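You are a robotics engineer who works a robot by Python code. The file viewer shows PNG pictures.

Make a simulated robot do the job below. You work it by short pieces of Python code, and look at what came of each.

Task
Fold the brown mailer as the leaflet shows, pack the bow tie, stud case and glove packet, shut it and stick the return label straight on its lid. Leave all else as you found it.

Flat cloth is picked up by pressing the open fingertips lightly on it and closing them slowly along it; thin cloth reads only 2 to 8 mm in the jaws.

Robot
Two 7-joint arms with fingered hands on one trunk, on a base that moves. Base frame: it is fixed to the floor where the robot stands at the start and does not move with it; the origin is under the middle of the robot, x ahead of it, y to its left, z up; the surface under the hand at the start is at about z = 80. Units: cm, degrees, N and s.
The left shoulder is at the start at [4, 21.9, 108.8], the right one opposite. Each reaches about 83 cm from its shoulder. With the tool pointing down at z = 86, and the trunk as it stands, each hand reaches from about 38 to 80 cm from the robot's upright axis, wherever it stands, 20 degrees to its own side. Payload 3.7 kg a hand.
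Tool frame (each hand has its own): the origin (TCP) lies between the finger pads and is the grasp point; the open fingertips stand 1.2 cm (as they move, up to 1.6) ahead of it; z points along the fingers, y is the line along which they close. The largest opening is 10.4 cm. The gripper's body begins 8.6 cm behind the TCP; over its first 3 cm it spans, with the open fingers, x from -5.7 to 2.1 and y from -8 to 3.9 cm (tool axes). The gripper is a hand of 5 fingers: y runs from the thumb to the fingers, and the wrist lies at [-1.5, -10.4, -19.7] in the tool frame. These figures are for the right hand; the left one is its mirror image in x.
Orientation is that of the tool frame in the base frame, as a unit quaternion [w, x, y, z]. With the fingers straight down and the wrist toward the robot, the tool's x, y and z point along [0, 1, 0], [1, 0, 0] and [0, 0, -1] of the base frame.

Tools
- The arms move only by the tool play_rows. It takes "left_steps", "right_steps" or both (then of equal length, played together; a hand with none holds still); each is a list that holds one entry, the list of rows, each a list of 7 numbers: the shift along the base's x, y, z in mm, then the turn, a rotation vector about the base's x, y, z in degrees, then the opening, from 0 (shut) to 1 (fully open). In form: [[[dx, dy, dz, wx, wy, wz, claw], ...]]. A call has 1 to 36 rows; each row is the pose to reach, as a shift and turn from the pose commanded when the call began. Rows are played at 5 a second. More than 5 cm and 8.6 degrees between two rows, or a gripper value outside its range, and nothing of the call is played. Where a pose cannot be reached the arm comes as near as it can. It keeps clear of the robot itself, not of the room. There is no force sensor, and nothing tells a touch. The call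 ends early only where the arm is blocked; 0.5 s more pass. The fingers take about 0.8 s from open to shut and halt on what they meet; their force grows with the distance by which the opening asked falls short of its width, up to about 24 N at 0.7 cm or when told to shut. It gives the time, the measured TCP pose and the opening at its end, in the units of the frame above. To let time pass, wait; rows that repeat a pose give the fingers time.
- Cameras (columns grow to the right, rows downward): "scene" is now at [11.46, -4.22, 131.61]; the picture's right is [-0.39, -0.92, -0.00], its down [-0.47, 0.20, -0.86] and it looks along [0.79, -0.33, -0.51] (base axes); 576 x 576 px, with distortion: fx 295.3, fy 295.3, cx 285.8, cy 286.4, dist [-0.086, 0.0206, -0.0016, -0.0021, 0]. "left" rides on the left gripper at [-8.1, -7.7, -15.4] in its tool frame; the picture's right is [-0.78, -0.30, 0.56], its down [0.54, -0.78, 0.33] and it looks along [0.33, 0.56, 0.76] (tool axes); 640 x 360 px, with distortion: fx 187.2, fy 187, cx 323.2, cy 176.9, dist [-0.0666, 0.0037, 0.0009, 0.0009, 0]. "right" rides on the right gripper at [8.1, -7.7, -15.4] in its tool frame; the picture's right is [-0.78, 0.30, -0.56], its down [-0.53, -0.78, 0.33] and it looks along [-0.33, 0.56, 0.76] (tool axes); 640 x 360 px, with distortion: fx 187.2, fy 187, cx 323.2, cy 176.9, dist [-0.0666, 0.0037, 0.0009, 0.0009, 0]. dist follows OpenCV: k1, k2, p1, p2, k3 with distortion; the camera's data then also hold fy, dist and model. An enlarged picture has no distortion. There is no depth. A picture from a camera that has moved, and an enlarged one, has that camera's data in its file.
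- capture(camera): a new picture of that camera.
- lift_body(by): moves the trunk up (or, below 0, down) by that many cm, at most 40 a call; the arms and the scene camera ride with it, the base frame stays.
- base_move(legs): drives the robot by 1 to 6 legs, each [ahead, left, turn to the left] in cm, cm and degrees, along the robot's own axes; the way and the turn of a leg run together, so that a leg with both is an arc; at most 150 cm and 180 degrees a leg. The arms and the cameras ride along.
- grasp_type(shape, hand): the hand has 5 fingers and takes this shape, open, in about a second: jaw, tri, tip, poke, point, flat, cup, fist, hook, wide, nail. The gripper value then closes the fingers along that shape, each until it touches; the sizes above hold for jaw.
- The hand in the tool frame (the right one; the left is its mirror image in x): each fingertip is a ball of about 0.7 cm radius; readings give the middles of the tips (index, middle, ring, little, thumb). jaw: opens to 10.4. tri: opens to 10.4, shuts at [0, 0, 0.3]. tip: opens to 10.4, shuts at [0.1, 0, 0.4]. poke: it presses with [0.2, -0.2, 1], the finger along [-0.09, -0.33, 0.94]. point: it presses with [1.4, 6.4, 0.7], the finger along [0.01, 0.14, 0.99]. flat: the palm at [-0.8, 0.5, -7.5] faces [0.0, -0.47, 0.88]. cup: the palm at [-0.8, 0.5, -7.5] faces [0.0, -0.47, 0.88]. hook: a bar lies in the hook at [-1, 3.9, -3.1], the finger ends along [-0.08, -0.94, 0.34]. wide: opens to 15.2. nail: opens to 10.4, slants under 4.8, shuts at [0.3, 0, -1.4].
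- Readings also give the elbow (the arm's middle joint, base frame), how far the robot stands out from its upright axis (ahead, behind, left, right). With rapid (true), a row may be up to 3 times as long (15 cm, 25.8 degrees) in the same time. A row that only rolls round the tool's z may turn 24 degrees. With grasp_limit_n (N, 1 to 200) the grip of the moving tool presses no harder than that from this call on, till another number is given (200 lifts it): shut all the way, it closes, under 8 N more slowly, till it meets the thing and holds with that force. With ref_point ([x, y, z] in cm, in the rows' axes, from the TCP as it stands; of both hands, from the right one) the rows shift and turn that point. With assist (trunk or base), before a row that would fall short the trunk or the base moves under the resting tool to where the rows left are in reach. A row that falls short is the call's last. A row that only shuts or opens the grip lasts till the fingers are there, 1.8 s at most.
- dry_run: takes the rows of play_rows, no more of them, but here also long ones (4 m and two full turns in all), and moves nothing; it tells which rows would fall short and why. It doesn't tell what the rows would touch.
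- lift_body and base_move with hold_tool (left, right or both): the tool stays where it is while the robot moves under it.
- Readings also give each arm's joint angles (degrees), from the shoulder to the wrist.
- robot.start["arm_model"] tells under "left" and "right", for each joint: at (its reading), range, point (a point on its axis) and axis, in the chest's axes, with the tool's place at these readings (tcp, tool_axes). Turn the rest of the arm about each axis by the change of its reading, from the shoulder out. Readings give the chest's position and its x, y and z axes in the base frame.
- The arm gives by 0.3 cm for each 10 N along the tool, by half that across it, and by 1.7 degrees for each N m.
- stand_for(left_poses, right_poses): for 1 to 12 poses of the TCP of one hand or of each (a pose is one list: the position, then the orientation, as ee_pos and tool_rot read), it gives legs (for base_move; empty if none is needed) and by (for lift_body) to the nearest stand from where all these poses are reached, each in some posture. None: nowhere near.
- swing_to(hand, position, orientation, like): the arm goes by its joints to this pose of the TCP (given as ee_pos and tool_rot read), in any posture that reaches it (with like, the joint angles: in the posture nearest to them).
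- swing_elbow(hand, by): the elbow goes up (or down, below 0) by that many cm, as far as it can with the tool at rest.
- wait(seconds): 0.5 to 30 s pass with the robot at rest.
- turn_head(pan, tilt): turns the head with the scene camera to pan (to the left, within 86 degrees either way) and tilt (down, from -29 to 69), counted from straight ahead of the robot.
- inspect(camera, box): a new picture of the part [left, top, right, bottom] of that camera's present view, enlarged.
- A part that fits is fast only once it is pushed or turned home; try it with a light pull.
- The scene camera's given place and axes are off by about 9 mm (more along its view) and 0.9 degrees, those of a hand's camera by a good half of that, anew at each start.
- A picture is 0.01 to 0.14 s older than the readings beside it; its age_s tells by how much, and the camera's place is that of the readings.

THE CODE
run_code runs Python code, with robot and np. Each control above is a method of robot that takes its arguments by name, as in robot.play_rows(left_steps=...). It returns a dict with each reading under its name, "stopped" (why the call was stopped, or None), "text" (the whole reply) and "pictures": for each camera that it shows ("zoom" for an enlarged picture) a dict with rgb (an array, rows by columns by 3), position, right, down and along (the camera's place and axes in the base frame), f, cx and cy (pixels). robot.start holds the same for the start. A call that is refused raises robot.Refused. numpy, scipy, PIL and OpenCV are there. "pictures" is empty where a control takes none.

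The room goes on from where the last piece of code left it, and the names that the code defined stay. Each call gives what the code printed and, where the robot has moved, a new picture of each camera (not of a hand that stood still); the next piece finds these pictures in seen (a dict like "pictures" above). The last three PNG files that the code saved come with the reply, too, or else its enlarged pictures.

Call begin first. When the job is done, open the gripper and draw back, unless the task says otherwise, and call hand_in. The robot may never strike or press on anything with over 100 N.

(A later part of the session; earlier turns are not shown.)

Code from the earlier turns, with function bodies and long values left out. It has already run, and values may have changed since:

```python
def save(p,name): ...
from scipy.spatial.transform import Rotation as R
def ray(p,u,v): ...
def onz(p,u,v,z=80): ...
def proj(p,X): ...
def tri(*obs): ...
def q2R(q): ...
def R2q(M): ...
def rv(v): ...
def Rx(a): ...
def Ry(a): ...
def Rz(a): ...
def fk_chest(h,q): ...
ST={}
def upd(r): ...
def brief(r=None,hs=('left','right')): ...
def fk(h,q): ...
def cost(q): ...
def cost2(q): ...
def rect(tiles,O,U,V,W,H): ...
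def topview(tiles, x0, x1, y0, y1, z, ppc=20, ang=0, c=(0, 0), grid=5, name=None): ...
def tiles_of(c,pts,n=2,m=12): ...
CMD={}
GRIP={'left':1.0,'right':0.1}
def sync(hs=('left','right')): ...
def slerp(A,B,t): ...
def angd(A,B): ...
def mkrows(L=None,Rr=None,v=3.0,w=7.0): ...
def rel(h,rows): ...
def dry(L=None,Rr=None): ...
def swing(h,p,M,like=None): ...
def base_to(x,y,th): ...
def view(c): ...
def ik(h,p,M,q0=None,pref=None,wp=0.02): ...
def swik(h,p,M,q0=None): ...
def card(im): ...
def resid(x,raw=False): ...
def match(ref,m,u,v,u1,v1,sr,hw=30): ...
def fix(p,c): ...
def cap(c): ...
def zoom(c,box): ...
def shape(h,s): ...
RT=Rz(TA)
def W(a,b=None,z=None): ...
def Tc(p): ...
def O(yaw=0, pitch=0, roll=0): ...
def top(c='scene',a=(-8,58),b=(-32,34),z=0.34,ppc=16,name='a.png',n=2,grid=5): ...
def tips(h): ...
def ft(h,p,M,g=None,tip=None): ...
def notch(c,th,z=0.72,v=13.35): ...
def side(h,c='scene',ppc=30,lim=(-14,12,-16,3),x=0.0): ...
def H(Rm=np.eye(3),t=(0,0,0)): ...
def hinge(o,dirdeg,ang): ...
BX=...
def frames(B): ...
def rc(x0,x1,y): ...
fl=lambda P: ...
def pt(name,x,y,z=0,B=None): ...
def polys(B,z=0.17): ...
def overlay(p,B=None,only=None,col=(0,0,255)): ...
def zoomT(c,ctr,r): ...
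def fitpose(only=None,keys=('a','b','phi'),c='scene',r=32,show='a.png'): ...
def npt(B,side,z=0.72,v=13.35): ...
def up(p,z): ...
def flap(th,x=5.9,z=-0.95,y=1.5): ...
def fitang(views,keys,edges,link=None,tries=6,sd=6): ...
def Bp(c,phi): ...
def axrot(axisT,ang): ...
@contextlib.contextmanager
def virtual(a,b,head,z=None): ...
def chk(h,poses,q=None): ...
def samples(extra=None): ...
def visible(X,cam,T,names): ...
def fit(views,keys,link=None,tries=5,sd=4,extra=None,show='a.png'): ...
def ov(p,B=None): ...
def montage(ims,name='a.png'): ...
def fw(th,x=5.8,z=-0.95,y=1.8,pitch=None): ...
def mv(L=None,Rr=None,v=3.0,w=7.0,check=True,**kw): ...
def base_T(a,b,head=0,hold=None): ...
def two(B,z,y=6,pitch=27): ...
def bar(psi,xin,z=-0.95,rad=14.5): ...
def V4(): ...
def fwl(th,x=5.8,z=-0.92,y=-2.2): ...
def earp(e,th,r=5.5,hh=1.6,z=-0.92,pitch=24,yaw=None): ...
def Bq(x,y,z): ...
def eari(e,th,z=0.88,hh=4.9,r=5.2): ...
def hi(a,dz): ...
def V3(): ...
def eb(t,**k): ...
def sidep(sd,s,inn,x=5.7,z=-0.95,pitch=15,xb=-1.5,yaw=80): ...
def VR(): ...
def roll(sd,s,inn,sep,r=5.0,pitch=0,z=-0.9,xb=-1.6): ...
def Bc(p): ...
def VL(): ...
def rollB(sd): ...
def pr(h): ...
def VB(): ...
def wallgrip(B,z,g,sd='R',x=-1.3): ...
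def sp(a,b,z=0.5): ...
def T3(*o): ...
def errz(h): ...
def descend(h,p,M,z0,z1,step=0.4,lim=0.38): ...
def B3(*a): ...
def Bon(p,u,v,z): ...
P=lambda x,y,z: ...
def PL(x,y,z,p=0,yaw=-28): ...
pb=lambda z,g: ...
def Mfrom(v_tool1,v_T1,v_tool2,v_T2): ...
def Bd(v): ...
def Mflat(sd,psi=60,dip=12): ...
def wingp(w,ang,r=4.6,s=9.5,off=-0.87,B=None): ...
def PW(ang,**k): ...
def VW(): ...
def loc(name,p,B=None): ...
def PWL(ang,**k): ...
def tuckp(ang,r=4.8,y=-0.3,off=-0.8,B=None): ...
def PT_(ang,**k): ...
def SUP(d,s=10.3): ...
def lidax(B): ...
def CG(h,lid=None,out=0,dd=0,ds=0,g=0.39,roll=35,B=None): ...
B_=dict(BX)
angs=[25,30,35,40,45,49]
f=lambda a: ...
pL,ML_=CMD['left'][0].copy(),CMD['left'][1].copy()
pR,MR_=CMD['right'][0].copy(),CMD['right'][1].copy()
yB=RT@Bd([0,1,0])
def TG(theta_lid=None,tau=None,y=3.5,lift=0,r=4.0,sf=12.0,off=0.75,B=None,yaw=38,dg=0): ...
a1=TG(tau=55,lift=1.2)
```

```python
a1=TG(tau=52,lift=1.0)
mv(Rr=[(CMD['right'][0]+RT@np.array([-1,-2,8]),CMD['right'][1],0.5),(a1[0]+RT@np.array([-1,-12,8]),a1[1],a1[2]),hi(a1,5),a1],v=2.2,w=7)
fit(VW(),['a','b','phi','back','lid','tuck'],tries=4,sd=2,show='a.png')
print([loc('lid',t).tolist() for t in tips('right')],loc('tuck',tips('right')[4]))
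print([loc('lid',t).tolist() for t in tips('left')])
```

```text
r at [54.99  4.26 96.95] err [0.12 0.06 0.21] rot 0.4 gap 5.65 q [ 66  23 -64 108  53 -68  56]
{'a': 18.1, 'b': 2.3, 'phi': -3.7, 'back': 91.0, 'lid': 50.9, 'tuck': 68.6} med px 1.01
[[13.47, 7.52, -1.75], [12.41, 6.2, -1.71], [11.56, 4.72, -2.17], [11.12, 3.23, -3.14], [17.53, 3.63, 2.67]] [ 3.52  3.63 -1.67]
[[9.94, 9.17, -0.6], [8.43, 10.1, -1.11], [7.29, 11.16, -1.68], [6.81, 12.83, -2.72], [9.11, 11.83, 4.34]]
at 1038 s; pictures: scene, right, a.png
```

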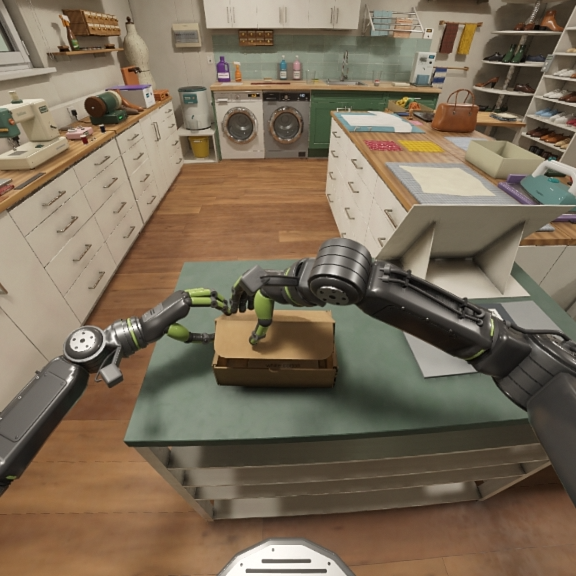

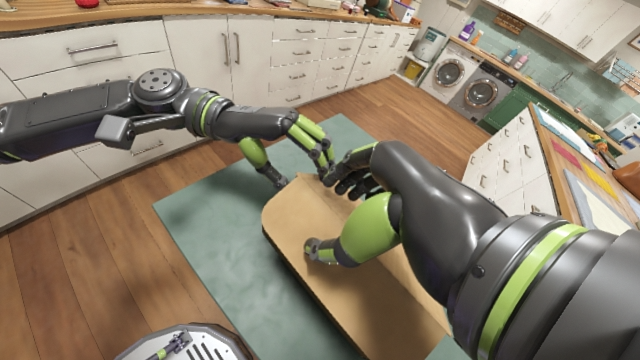

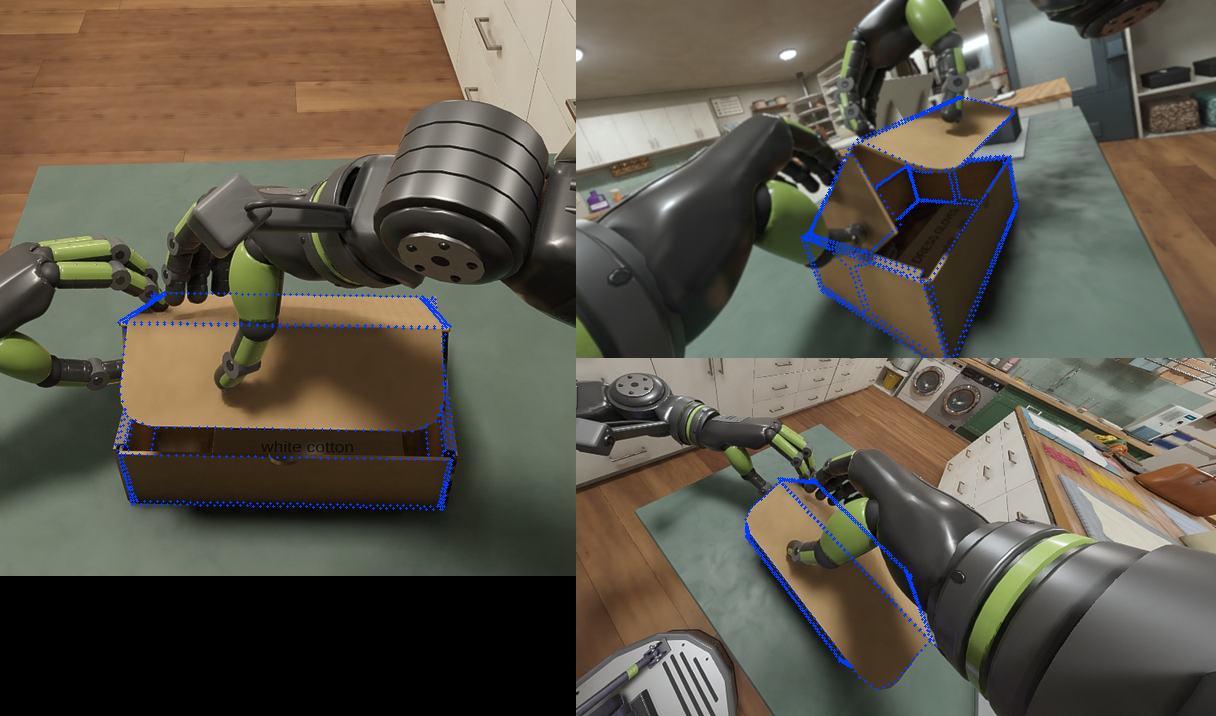

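```python
mv(Rr=[TG(tau=60,lift=0,sf=11.7,y=3.0),None],v=0.4)
print([loc('lid',t).tolist() for t in tips('right')],loc('tuck',tips('right')[4]))
def STOP(out=0,dx=0,dz=0,roll=35):
    th=Bq(2.0+dx,13.1+out,5.4+dz); f=Bq(8.75+dx,7.6+out,5.4+dz)
    v=f-th;L_=np.linalg.norm(v);yt=v/L_
    yo=np.cross([0,0,1],yt)
    zt=-np.cos(np.radians(roll))*yo-np.sin(np.radians(roll))*np.array([0,0,1.])
    M_=RT@np.stack([np.cross(yt,zt),yt,zt],1)
    return (W((f+th)/2)-M_@np.array([0,0,0.35]),M_,(L_-1.5)/10.4)
print(STOP()[2])
pL,ML_=CMD['left'][0].copy(),CMD['left'][1].copy()
mv(L=[(pL+5*yB+[0,0,1],ML_,0.39)],v=0.8)
mv(L=[STOP(7,0.3,2),STOP(6,0.8,0)],v=2,w=7)
fit(VW(),['a','b','phi','back','lid','tuck'],tries=4,sd=2,show='a.png')
print([Bc(t).round(2).tolist() for t in tips('left')])
```

```text
r at [54.75  3.67 96.43] err [ 0.18 -0.04  0.19] rot 0.2 gap 5.28 q [ 68  22 -64 105  59 -69  52]
[[13.2, 7.0, -0.99], [12.13, 5.63, -0.94], [11.4, 4.15, -1.28], [10.84, 2.78, -2.38], [17.31, 2.96, 2.77]] [ 3.53  2.96 -1.42]
0.6929843638109614
l at [61.11 13.78 93.13] err [-0.01 -0.15  0.  ] rot 0.3 gap 4.04 q [ 18  44 -16  94 127 -46 -60]
DRY: left hand would fall short: row 10, 11 (row 10: the arm is stretched; short by 1.0 cm and 1.0 degrees; the last pose is in reach with the trunk moved by -5.0 cm; with assist the robot looks for a place from which the rows are in reach)
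left fingertips at the last pose, as now bent (base frame): [[69.5, 10.5, 85.8], [70.2, 11.2, 84.4], [71.2, 12.0, 83.3], [72.8, 13.0, 82.7], [66.2, 15.2, 85.4]]
Traceback (most recent call last):
  File "code160", line 13, in <module>
    mv(L=[STOP(7,0.3,2),STOP(6,0.8,0)],v=2,w=7)
    ~~^^^^^^^^^^^^^^^^^^^^^^^^^^^^^^^^^^^^^^^^^
  File "code57", line 6, in mv
    if 'every row is in reach' not in r['text']: print('DRY:',r['text'][:700]);raise RuntimeError('not in reach, nothing moved')
                                                                               ^^^^^^^^^^^^^^^^^^^^^^^^^^^^^^^^^^^^^^^^^^^^^^^^^
RuntimeError: not in reach, nothing moved
at 1042 s; pictures: scene, right, left
```

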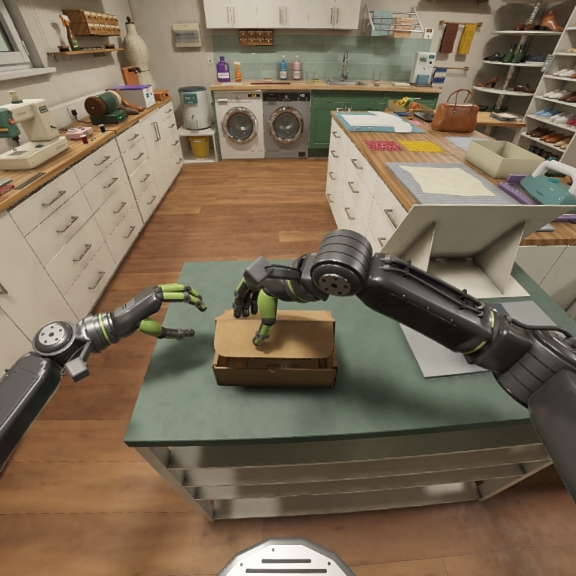

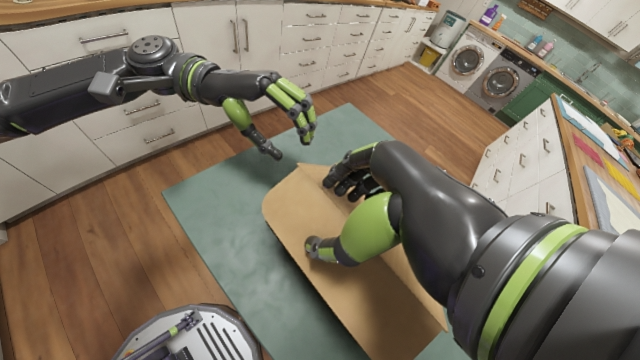

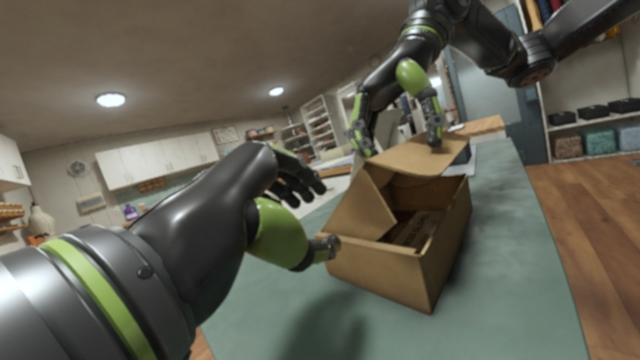

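```python
r=robot.lift_body(by=-6,hold_tool='both'); upd(r); print(r['stopped'],ST['chest position'])
for h in ('left','right'): print(h,(np.array(ST[h+'_ee_pos'])-CMD[h][0]).round(2))
mv(L=[STOP(7,0.3,2,45),STOP(6,0.8,0,45)],v=2,w=7)
fit(VW(),['a','b','phi','back','lid','tuck'],tries=4,sd=2,show='a.png')
print([Bc(t).round(2).tolist() for t in tips('left')])
```

```text
None [7.88, 5.44, 108.9]
left [-0.03 -0.15  0.  ]
right [ 0.2  -0.07  0.14]
l at [68.11 13.13 85.66] err [-0.17  0.02  0.01] rot 0.3 gap 7.29 q [ 66  31 -49  42 110 -83 -24]
{'a': 18.1, 'b': 2.3, 'phi': -3.9, 'back': 91.5, 'lid': 49.4, 'tuck': 69.5} med px 0.74
[[9.04, 13.31, 5.78], [9.7, 14.21, 4.58], [10.78, 15.33, 3.7], [11.89, 16.74, 3.63], [2.66, 19.15, 5.48]]
at 1046 s; pictures: scene, left, a.png
```

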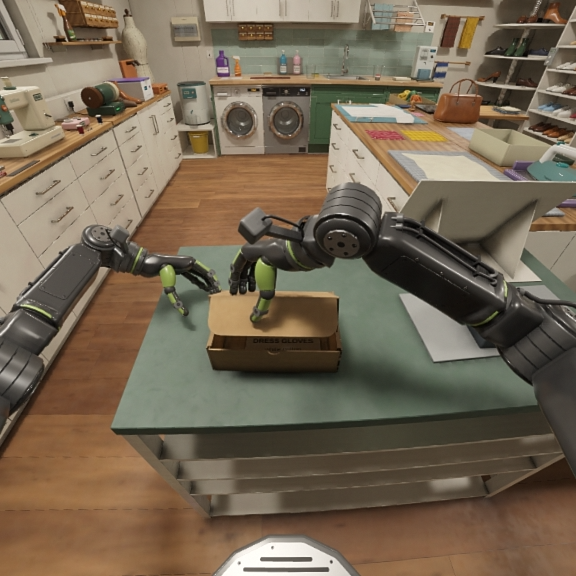

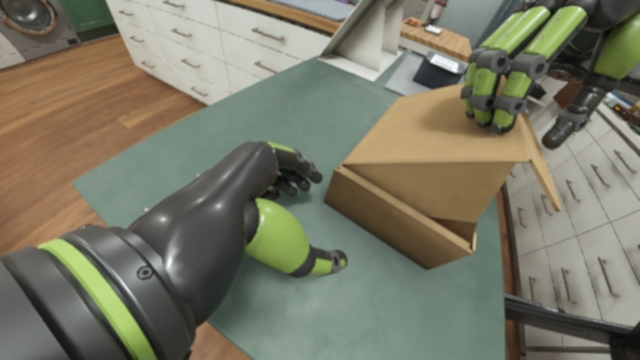

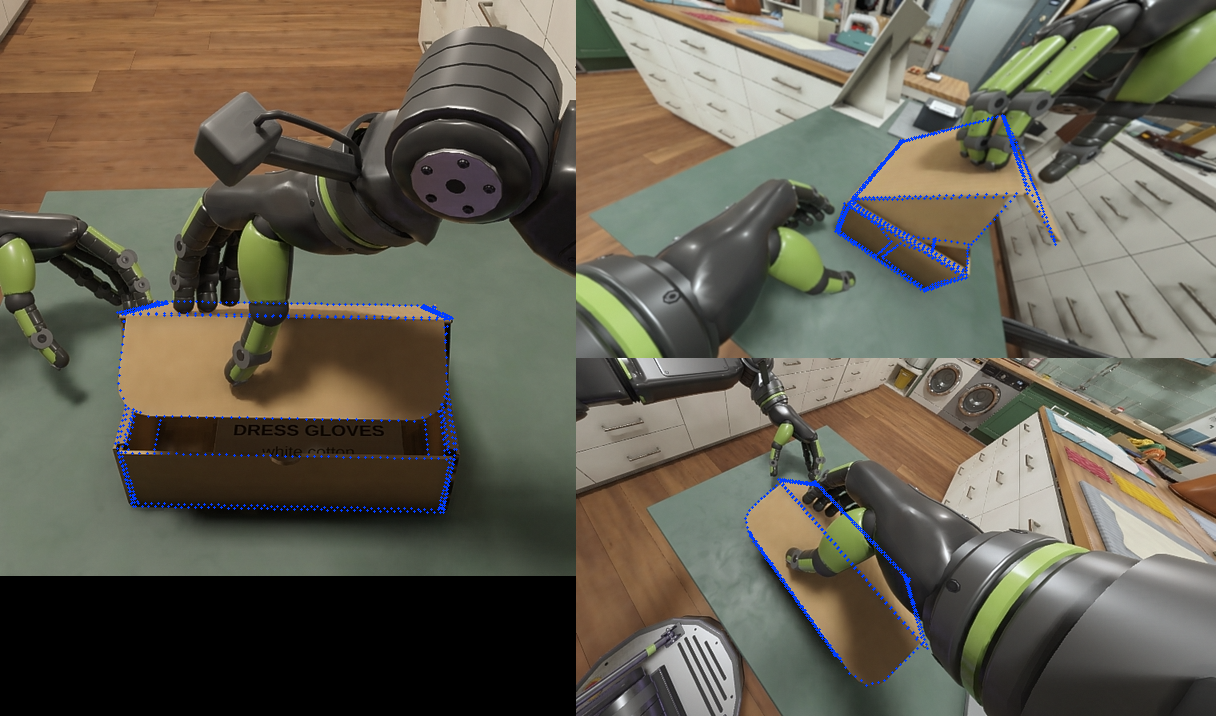

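```python
mv(L=[STOP(0.2,0.5,-0.4,45),STOP(0.2,0.05,-0.4,45)],v=1.0)
print([Bc(t).round(2).tolist() for t in tips('left')])
B_=dict(BX)
mv(Rr=[TG(tau=t,lift=0,sf=11.7,y=3.5,r=4.2,off=0.65,B=B_) for t in (70,80,90,100,110)]+[None],v=0.5,w=4)
BX['tuck']=106
fit(VW(),['a','b','phi','back','lid','tuck'],tries=6,sd=3,show='a.png')
print([loc('lid',t).tolist() for t in tips('right')],loc('tuck',tips('right')[4]))
print('tuck tip',Bc(pt('tuck',6.5,0,0)).round(2),'wall top',Bc(pt('front',7.3,0,0)).round(2))
```

```text
l at [66.43  7.34 85.17] err [ 0.   -0.2  -0.08] rot 0.1 gap 7.29 q [ 64  30 -52  53 110 -76 -16]
[[8.56, 7.31, 5.29], [9.22, 8.21, 4.1], [10.3, 9.33, 3.21], [11.4, 10.75, 3.14], [2.13, 13.2, 4.94]]
r at [55.43  2.75 94.8 ] err [-0.21 -0.09  0.14] rot 0.3 gap 3.86 q [ 55  28 -62 123  18 -61  72]
{'a': 18.6, 'b': 2.0, 'phi': -1.9, 'back': 109.7, 'lid': 29.0, 'tuck': 108.0} med px 0.98
[[11.67, 5.43, -1.74], [10.54, 4.0, -1.69], [9.84, 2.53, -1.93], [9.83, 0.69, -2.57], [12.96, 3.7, 3.37]] [3.74 3.7  0.61]
tuck tip [-8.64 -0.   10.82] wall top [-7.86  0.    7.46]
at 1050 s; pictures: scene, right, left, a.png
```

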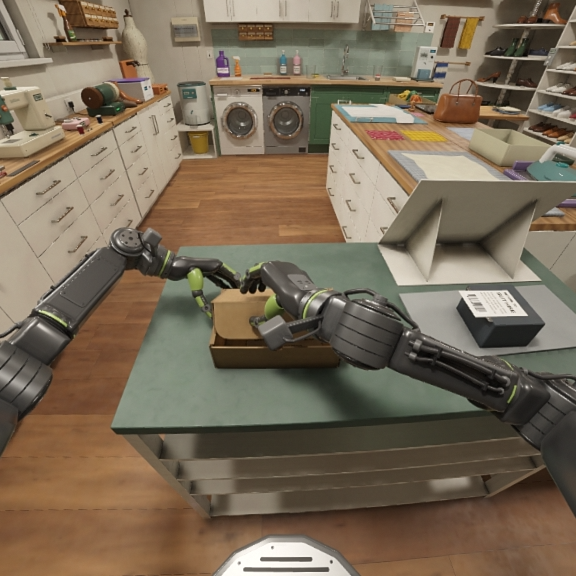

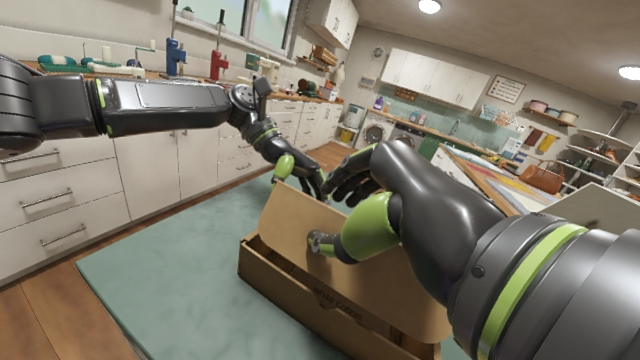

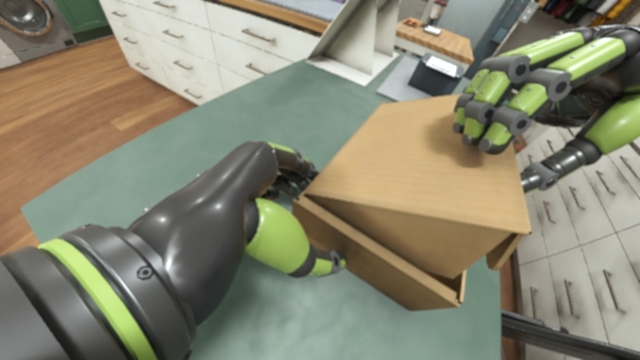

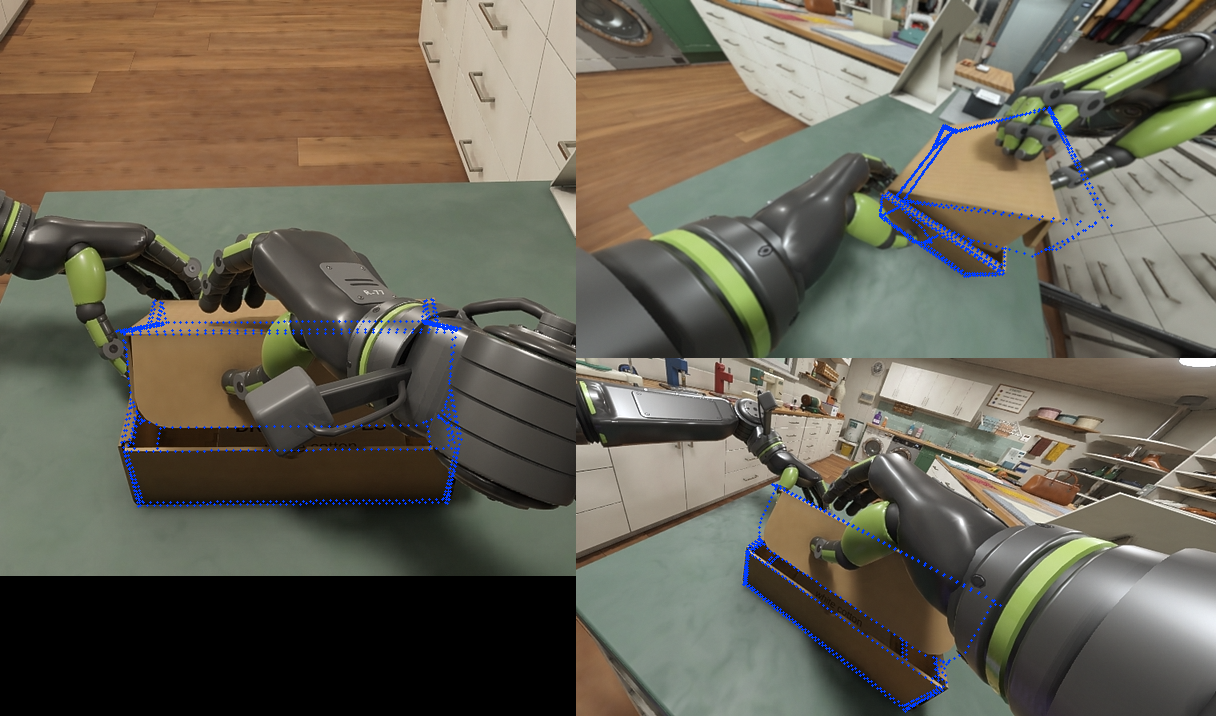

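```python
vs=VW()
BX.update(back=87,lid=58,tuck=98,wL=90,wR=90)
fit(vs,['lid','tuck'],tries=8,sd=3,show=None) if False else None
fit(vs,['lid','tuck'],tries=8,sd=3,show='a.png')
fit(vs,['a','b','phi','back','lid','tuck'],tries=3,sd=1,show='a.png')
print([loc('lid',t).tolist() for t in tips('right')],loc('tuck',tips('right')[4]))
print('tuck tip',Bc(pt('tuck',6.5,0,0)).round(2),'wall top',Bc(pt('front',7.3,0,0)).round(2))
```

```text
{'lid': 60.6, 'tuck': 92.7} med px 0.98
{'a': 18.7, 'b': 2.0, 'phi': -2.0, 'back': 89.6, 'lid': 57.4, 'tuck': 95.1} med px 0.75
[[13.24, 5.43, -1.64], [12.12, 4.01, -1.42], [11.39, 2.53, -1.56], [11.29, 0.69, -2.19], [15.24, 3.7, 3.24]] [ 3.18  3.7  -0.83]
tuck tip [-7.87 -0.    9.79] wall top [-7.86 -0.    7.46]
at 1051 s; pictures: a.png
```

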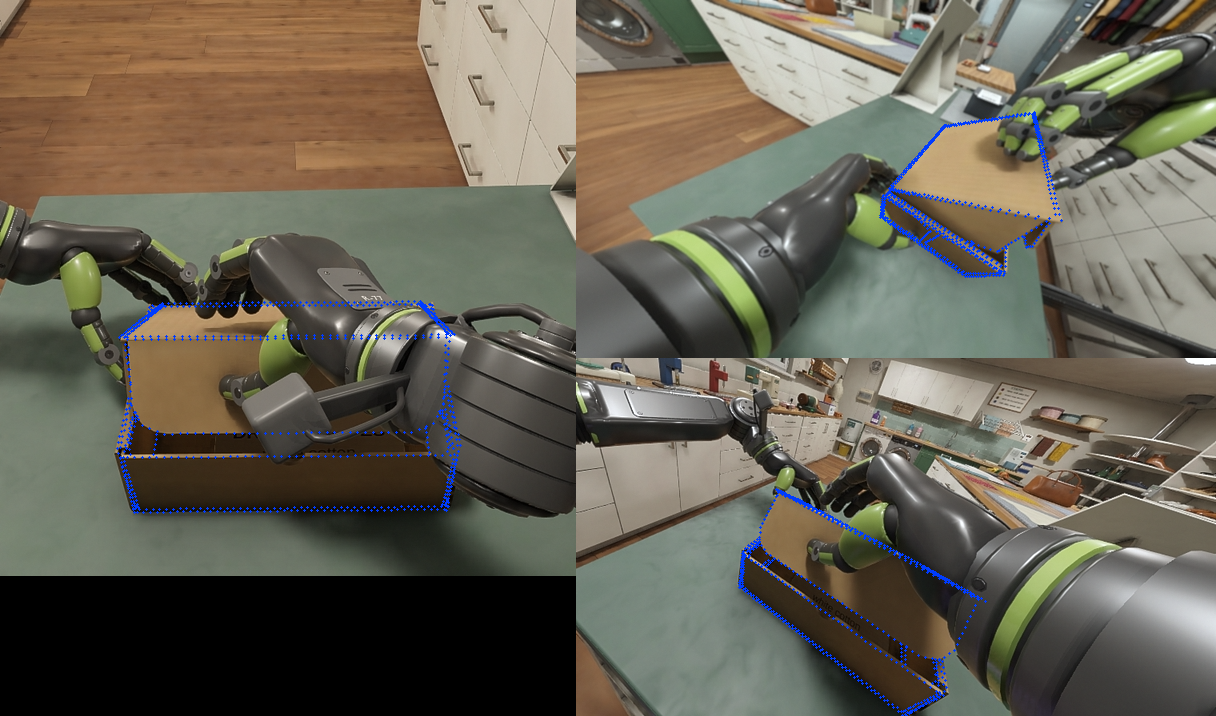

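```python
B_=dict(BX)
mv(Rr=[TG(tau=t,lift=l,sf=11.7,y=4.2,r=r_,off=0.65,B=B_) for t,l,r_ in ((102,0.3,3.4),(108,0.0,3.5),(113,0.0,3.6))]+[None],v=0.4,w=3)
BX['tuck']=107
vs=VW()
fit(vs,['lid','tuck'],tries=5,sd=2,show='a.png')
fit(vs,['a','b','phi','back','lid','tuck'],tries=3,sd=1,show='a.png')
print([loc('lid',t).tolist() for t in tips('right')],loc('tuck',tips('right')[4]))
print('tuck tip',Bc(pt('tuck',6.5,0,0)).round(2),'wall top',Bc(pt('front',7.3,0,0)).round(2))
```

```text
r at [55.77  3.03 93.98] err [-0.15 -0.15  0.28] rot 0.4 gap 3.14 q [ 55  29 -64 122  16 -56  70]
{'lid': 58.4, 'tuck': 105.4} med px 0.95
{'a': 18.6, 'b': 2.1, 'phi': -2.1, 'back': 91.3, 'lid': 57.7, 'tuck': 110.5} med px 0.79
[[12.55, 5.8, -1.3], [11.49, 4.54, -1.32], [10.73, 2.97, -1.5], [10.56, 1.14, -2.26], [14.14, 4.08, 2.99]] [ 3.    4.08 -0.52]
tuck tip [-6.51 -0.    8.69] wall top [-7.86  0.    7.46]
at 1052 s; pictures: scene, right, a.png
```

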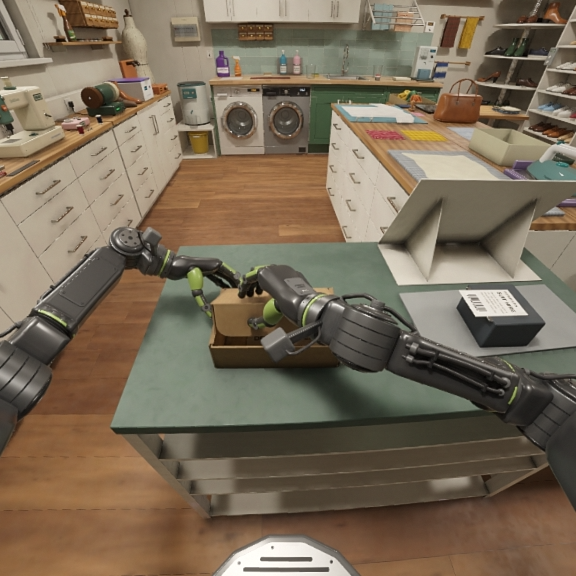

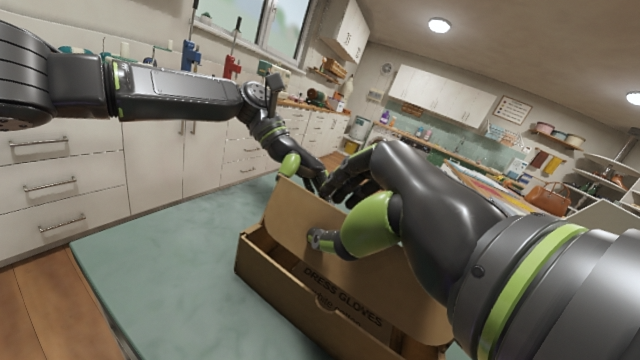

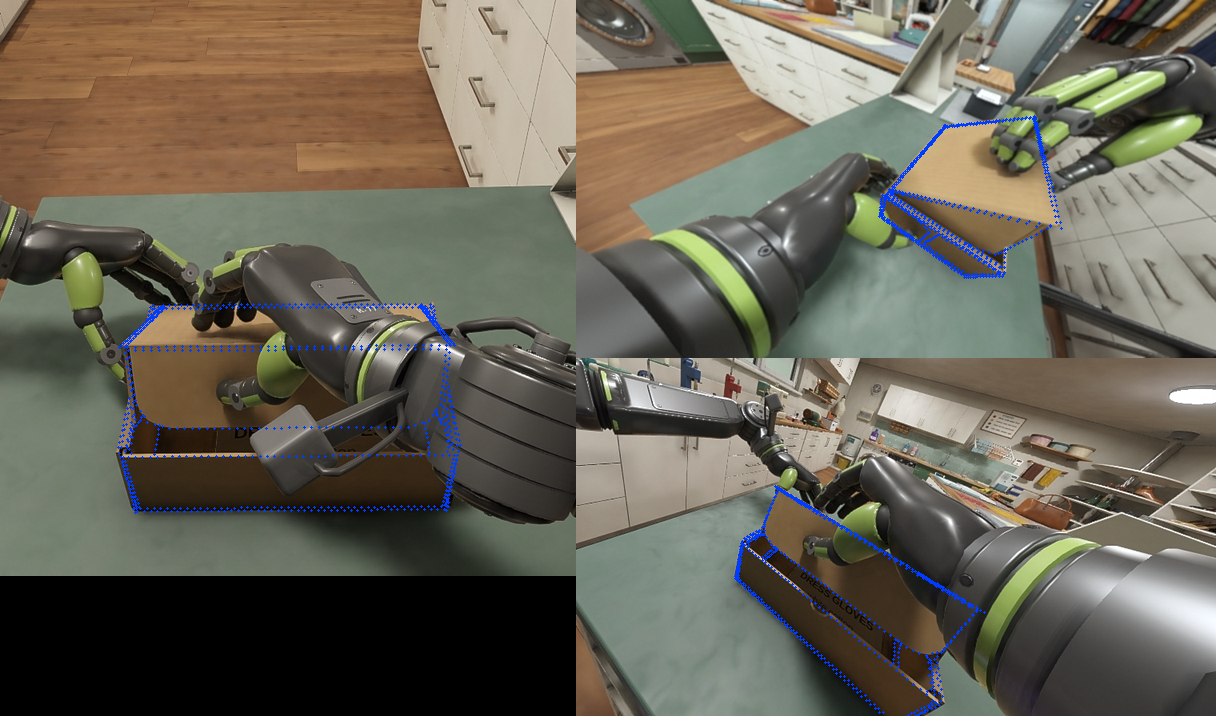

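```python
B_=dict(BX); l0=BX['lid']
mv(Rr=[TG(l0+d,tau=t,lift=-0.1,sf=11.7,y=4.2,r=3.1,off=0.55,B=B_) for d,t in ((2,110),(5,109),(8,108),(12,106))]+[None],v=0.5,w=3)
BX['lid']=l0+12;BX['tuck']=105
vs=VW()
fit(vs,['lid','tuck'],tries=5,sd=2,show='a.png')
fit(vs,['a','b','phi','back','lid','tuck'],tries=3,sd=1,show='a.png')
print([loc('lid',t).tolist() for t in tips('right')],loc('tuck',tips('right')[4]),Bc(tips('right')[4]).round(2))
print('tuck tip',Bc(pt('tuck',6.5,0,0)).round(2),'wall top',Bc(pt('front',7.3,0,0)).round(2))
```

```text
r at [54.24  3.44 91.22] err [-0.16 -0.21  0.3 ] rot 0.2 gap 2.91 q [ 50  30 -68 124   4 -53  67]
{'lid': 71.3, 'tuck': 105.8} med px 1.3
{'a': 18.8, 'b': 2.1, 'phi': -1.8, 'back': 92.2, 'lid': 71.0, 'tuck': 106.4} med px 1.06
[[12.83, 6.15, -1.21], [11.77, 4.77, -1.32], [10.96, 3.24, -1.46], [10.76, 1.55, -2.21], [14.66, 3.91, 2.4]] [ 2.31  3.91 -0.64] [-7.56  3.91  9.47]
tuck tip [-6.95 -0.    5.28] wall top [-7.86  0.    7.46]
at 1055 s; pictures: scene, right, a.png
```

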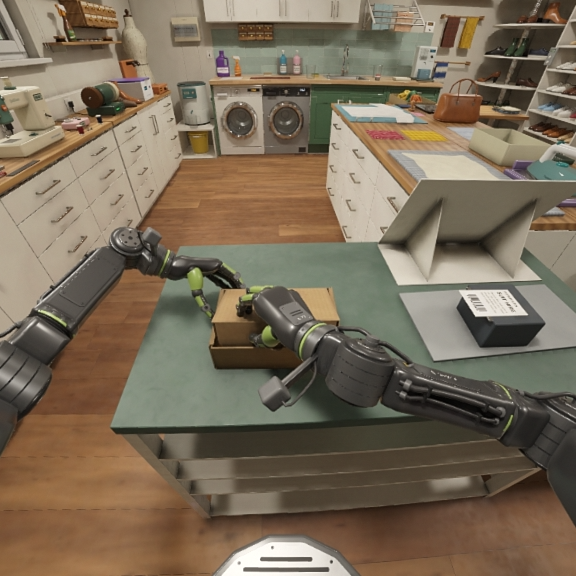

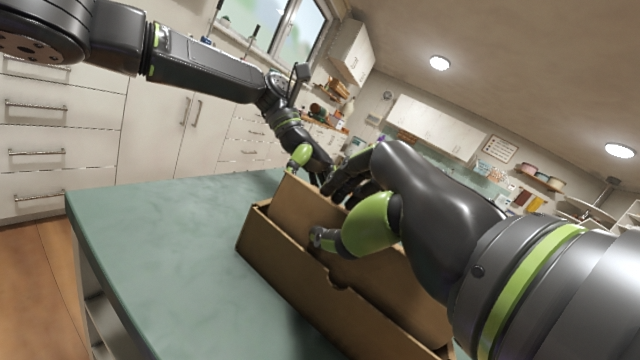

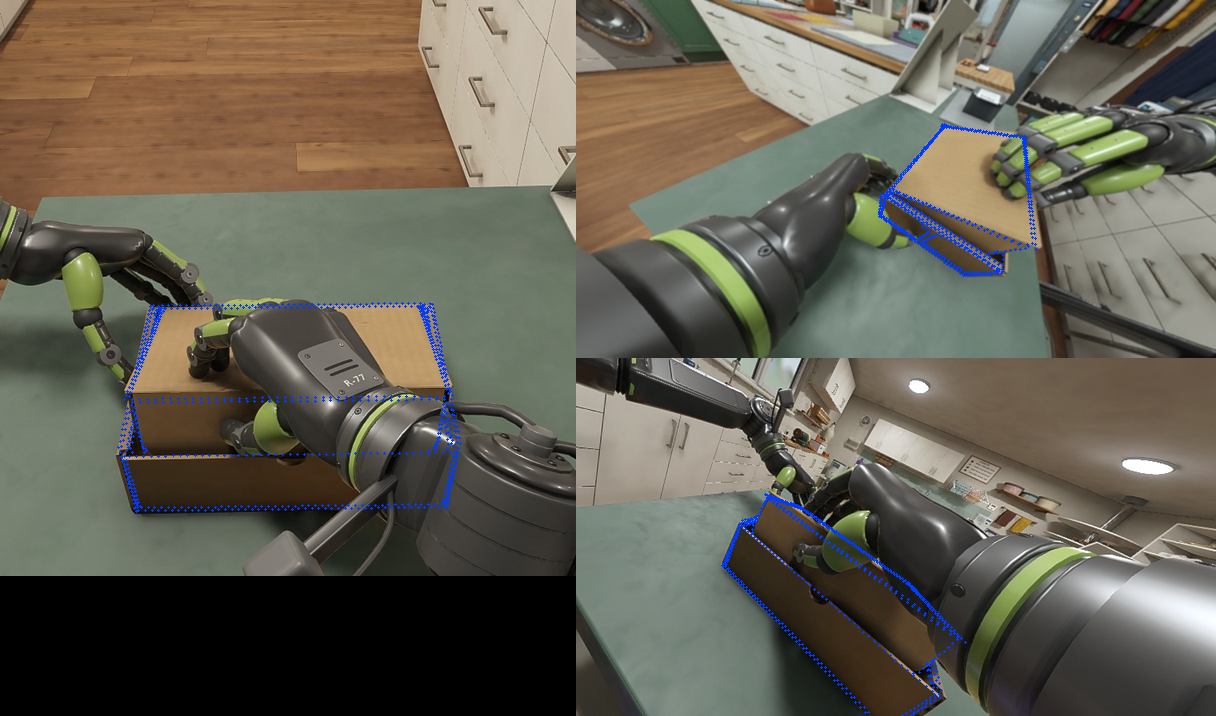

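```python
tv=(np.array(ST['right_fingertips'][0])+np.array(ST['right_fingertips'][1]))/2
g0=GRIP['right']; M0_=CMD['right'][1].copy()
pf=Tc(CMD['right'][0]+M0_@tv); print(Bc(pf))
M1_=O(20,-6)
from scipy.spatial.transform import Slerp
sl=Slerp([0,1],R.from_matrix([M0_,M1_]))
def FP(p,M_): return (W(p)-M_@tv,M_,g0)
mv(Rr=[FP(pf,sl(u).as_matrix()) for u in np.linspace(0.1,1,10)],v=1.5,w=7)
b=Bc(pf)
mv(Rr=[FP(Bq(-4.6,b[1]-1,10.8),M1_),FP(Bq(-4.9,b[1]-2,9.2),M1_),None],v=0.4)
print([Bc(t).round(2).tolist() for t in tips('right')])
BX['lid']=86;BX['back']=89;BX['tuck']=92
vs=VW()
fit(vs,['a','b','phi','back','lid'],tries=3,sd=1,show='a.png')
```

```text
[-4.11  5.7  11.99]
r at [54.23  3.86 92.82] err [ 0.06 -0.03  0.2 ] rot 0.7 gap 3.04 q [ 78   8 -67  99  52 -97  57]
r at [53.24  1.84 90.02] err [ 0.17 -0.21  0.2 ] rot 0.3 gap 3.12 q [ 75  13 -69 104  51 -95  58]
[[-5.09, 4.21, 9.38], [-4.3, 2.74, 9.45], [-3.67, 1.17, 9.8], [-2.93, -0.08, 10.97], [-9.02, 2.04, 9.96]]
{'a': 18.7, 'b': 2.0, 'phi': -0.9, 'back': 73.9, 'lid': 91.1} med px 0.86
at 1060 s; pictures: scene, right, a.png
```

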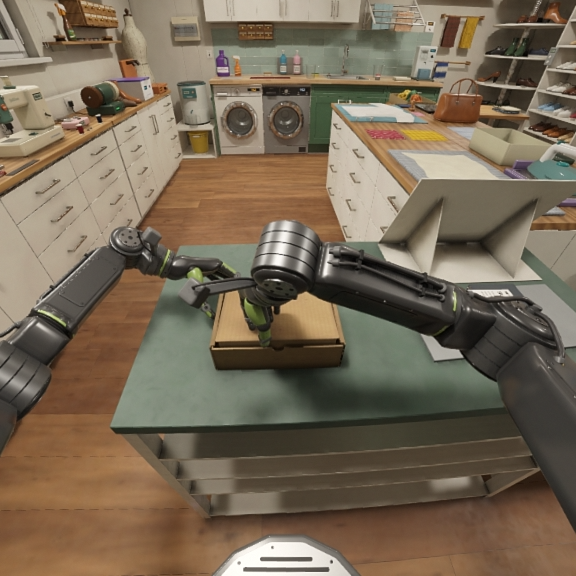

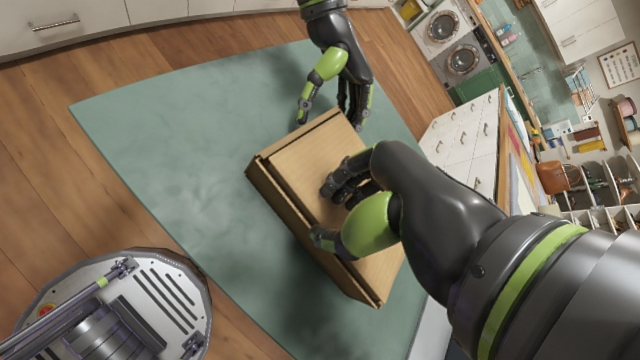

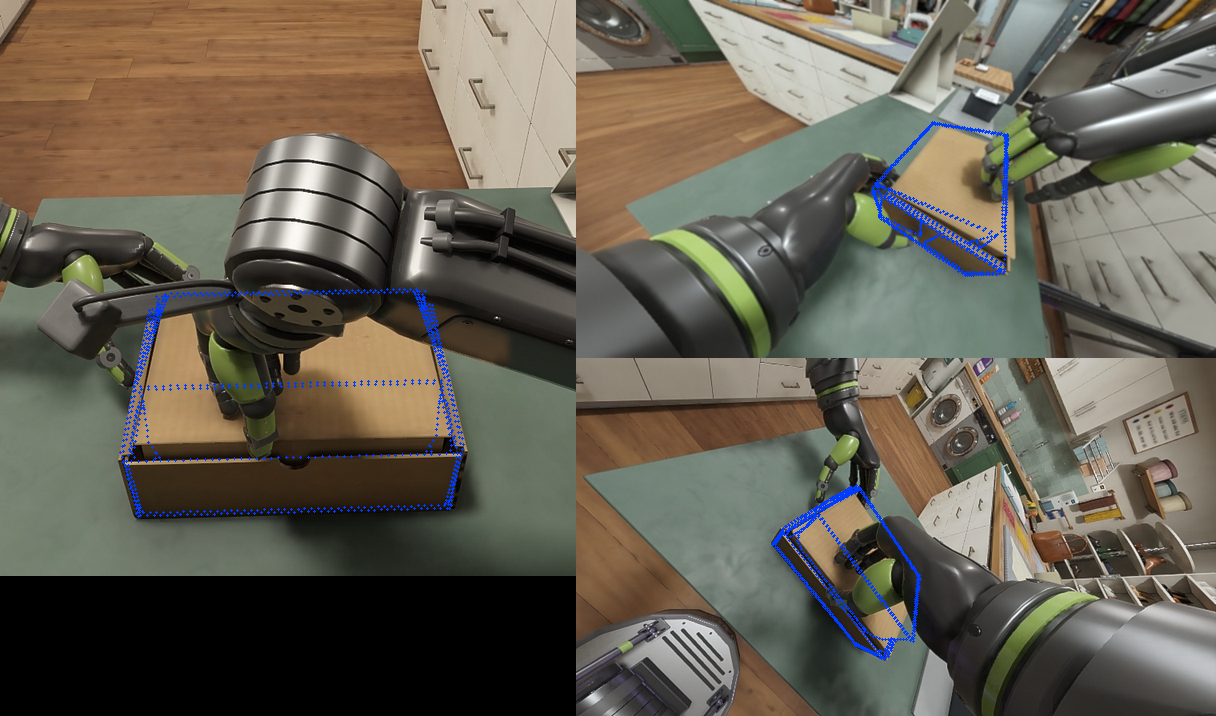

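```python
BX.update(back=89,lid=89,tuck=90,phi=-0.9)
for z in (8.7,8.3,8.0):
    mv(Rr=[FP(Bq(-4.9,b[1]-2,z),M1_),None],v=0.3)
    print([Bc(t).round(2).tolist() for t in tips('right')[:3]])
z1=zoomT('scene',Bq(-2,0,6),16);z2=zoomT('left',Bq(-2,6,6),12);z3=zoomT('right',Bq(-3,4,6),12)
montage([z1,z2,z3],'m.png')
```

```text
r at [53.03  1.88 89.42] err [ 0.14 -0.07  0.1 ] rot 0.3 gap 3.15 q [ 74  13 -70 105  51 -94  58]
[[-4.98, 4.38, 8.77], [-4.37, 2.86, 8.85], [-3.76, 1.28, 9.2]]
r at [53.06  1.88 88.99] err [ 0.17 -0.07  0.07] rot 0.3 gap 3.11 q [ 74  13 -70 105  50 -94  58]
[[-5.1, 4.39, 8.37], [-4.34, 2.87, 8.42], [-3.73, 1.28, 8.77]]
r at [52.94  1.74 88.79] err [ 0.05 -0.21  0.17] rot 0.3 gap 3.12 q [ 74  13 -70 105  50 -94  58]
[[-5.19, 4.23, 8.17], [-4.44, 2.71, 8.22], [-3.83, 1.12, 8.57]]
at 1063 s; pictures: scene, right, m.png
```

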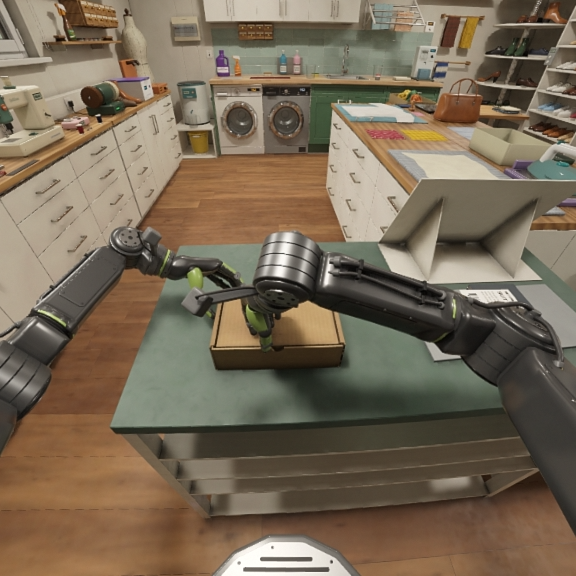

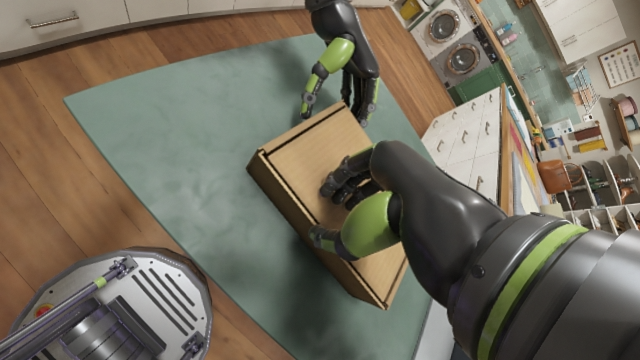

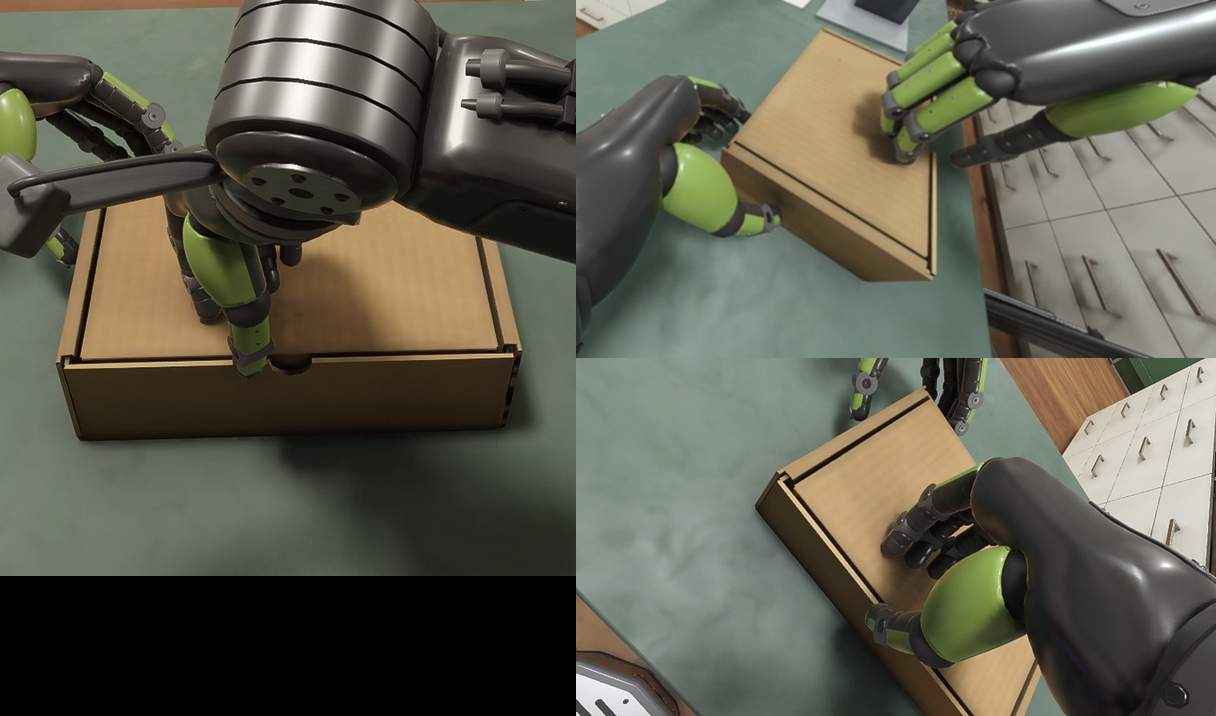

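```python
r=robot.wait(seconds=8); upd(r)
mv(Rr=[FP(Bq(-4.9,b[1]-2,9.0),M1_),FP(Bq(-4.9,b[1]-2,12),M1_)],v=0.4)
mv(Rr=[(W(8,-16,20),O(25,10),0.4)],L=[STOP(6,0.8,1,45)],v=2)
mv(L=[(W(10,22,16),O(-50,15),0.6)],v=2)
r=robot.wait(seconds=3); upd(r)
z1=zoomT('scene',Bq(-2,0,6),16);z2=zoomT('left',Bq(0,0,5),15);z3=zoomT('right',Bq(0,0,5),15)
montage([z1,z2,z3],'m.png')
```

```text
r at [53.02  1.83 92.75] err [ 0.13 -0.12  0.13] rot 0.3 gap 3.19 q [ 77  12 -67 104  54 -98  58]
l at [68.07 13.05 86.53] err [-0.05 -0.18 -0.12] rot 0.3 gap 7.25 q [ 65  34 -49  49 111 -80 -18]
r at [ 46.48 -18.93 100.05] err [ 0.1  -0.33  0.05] rot 0.3 gap 4.13 q [ 69  58 -43 132  70 -82  39]
l at [53.43 18.92 95.93] err [-0.03  0.14 -0.07] rot 0.1 gap 6.33 q [ 54  77 -42 125  93 -53  -2]
at 1083 s; pictures: scene, right, left, m.png
```

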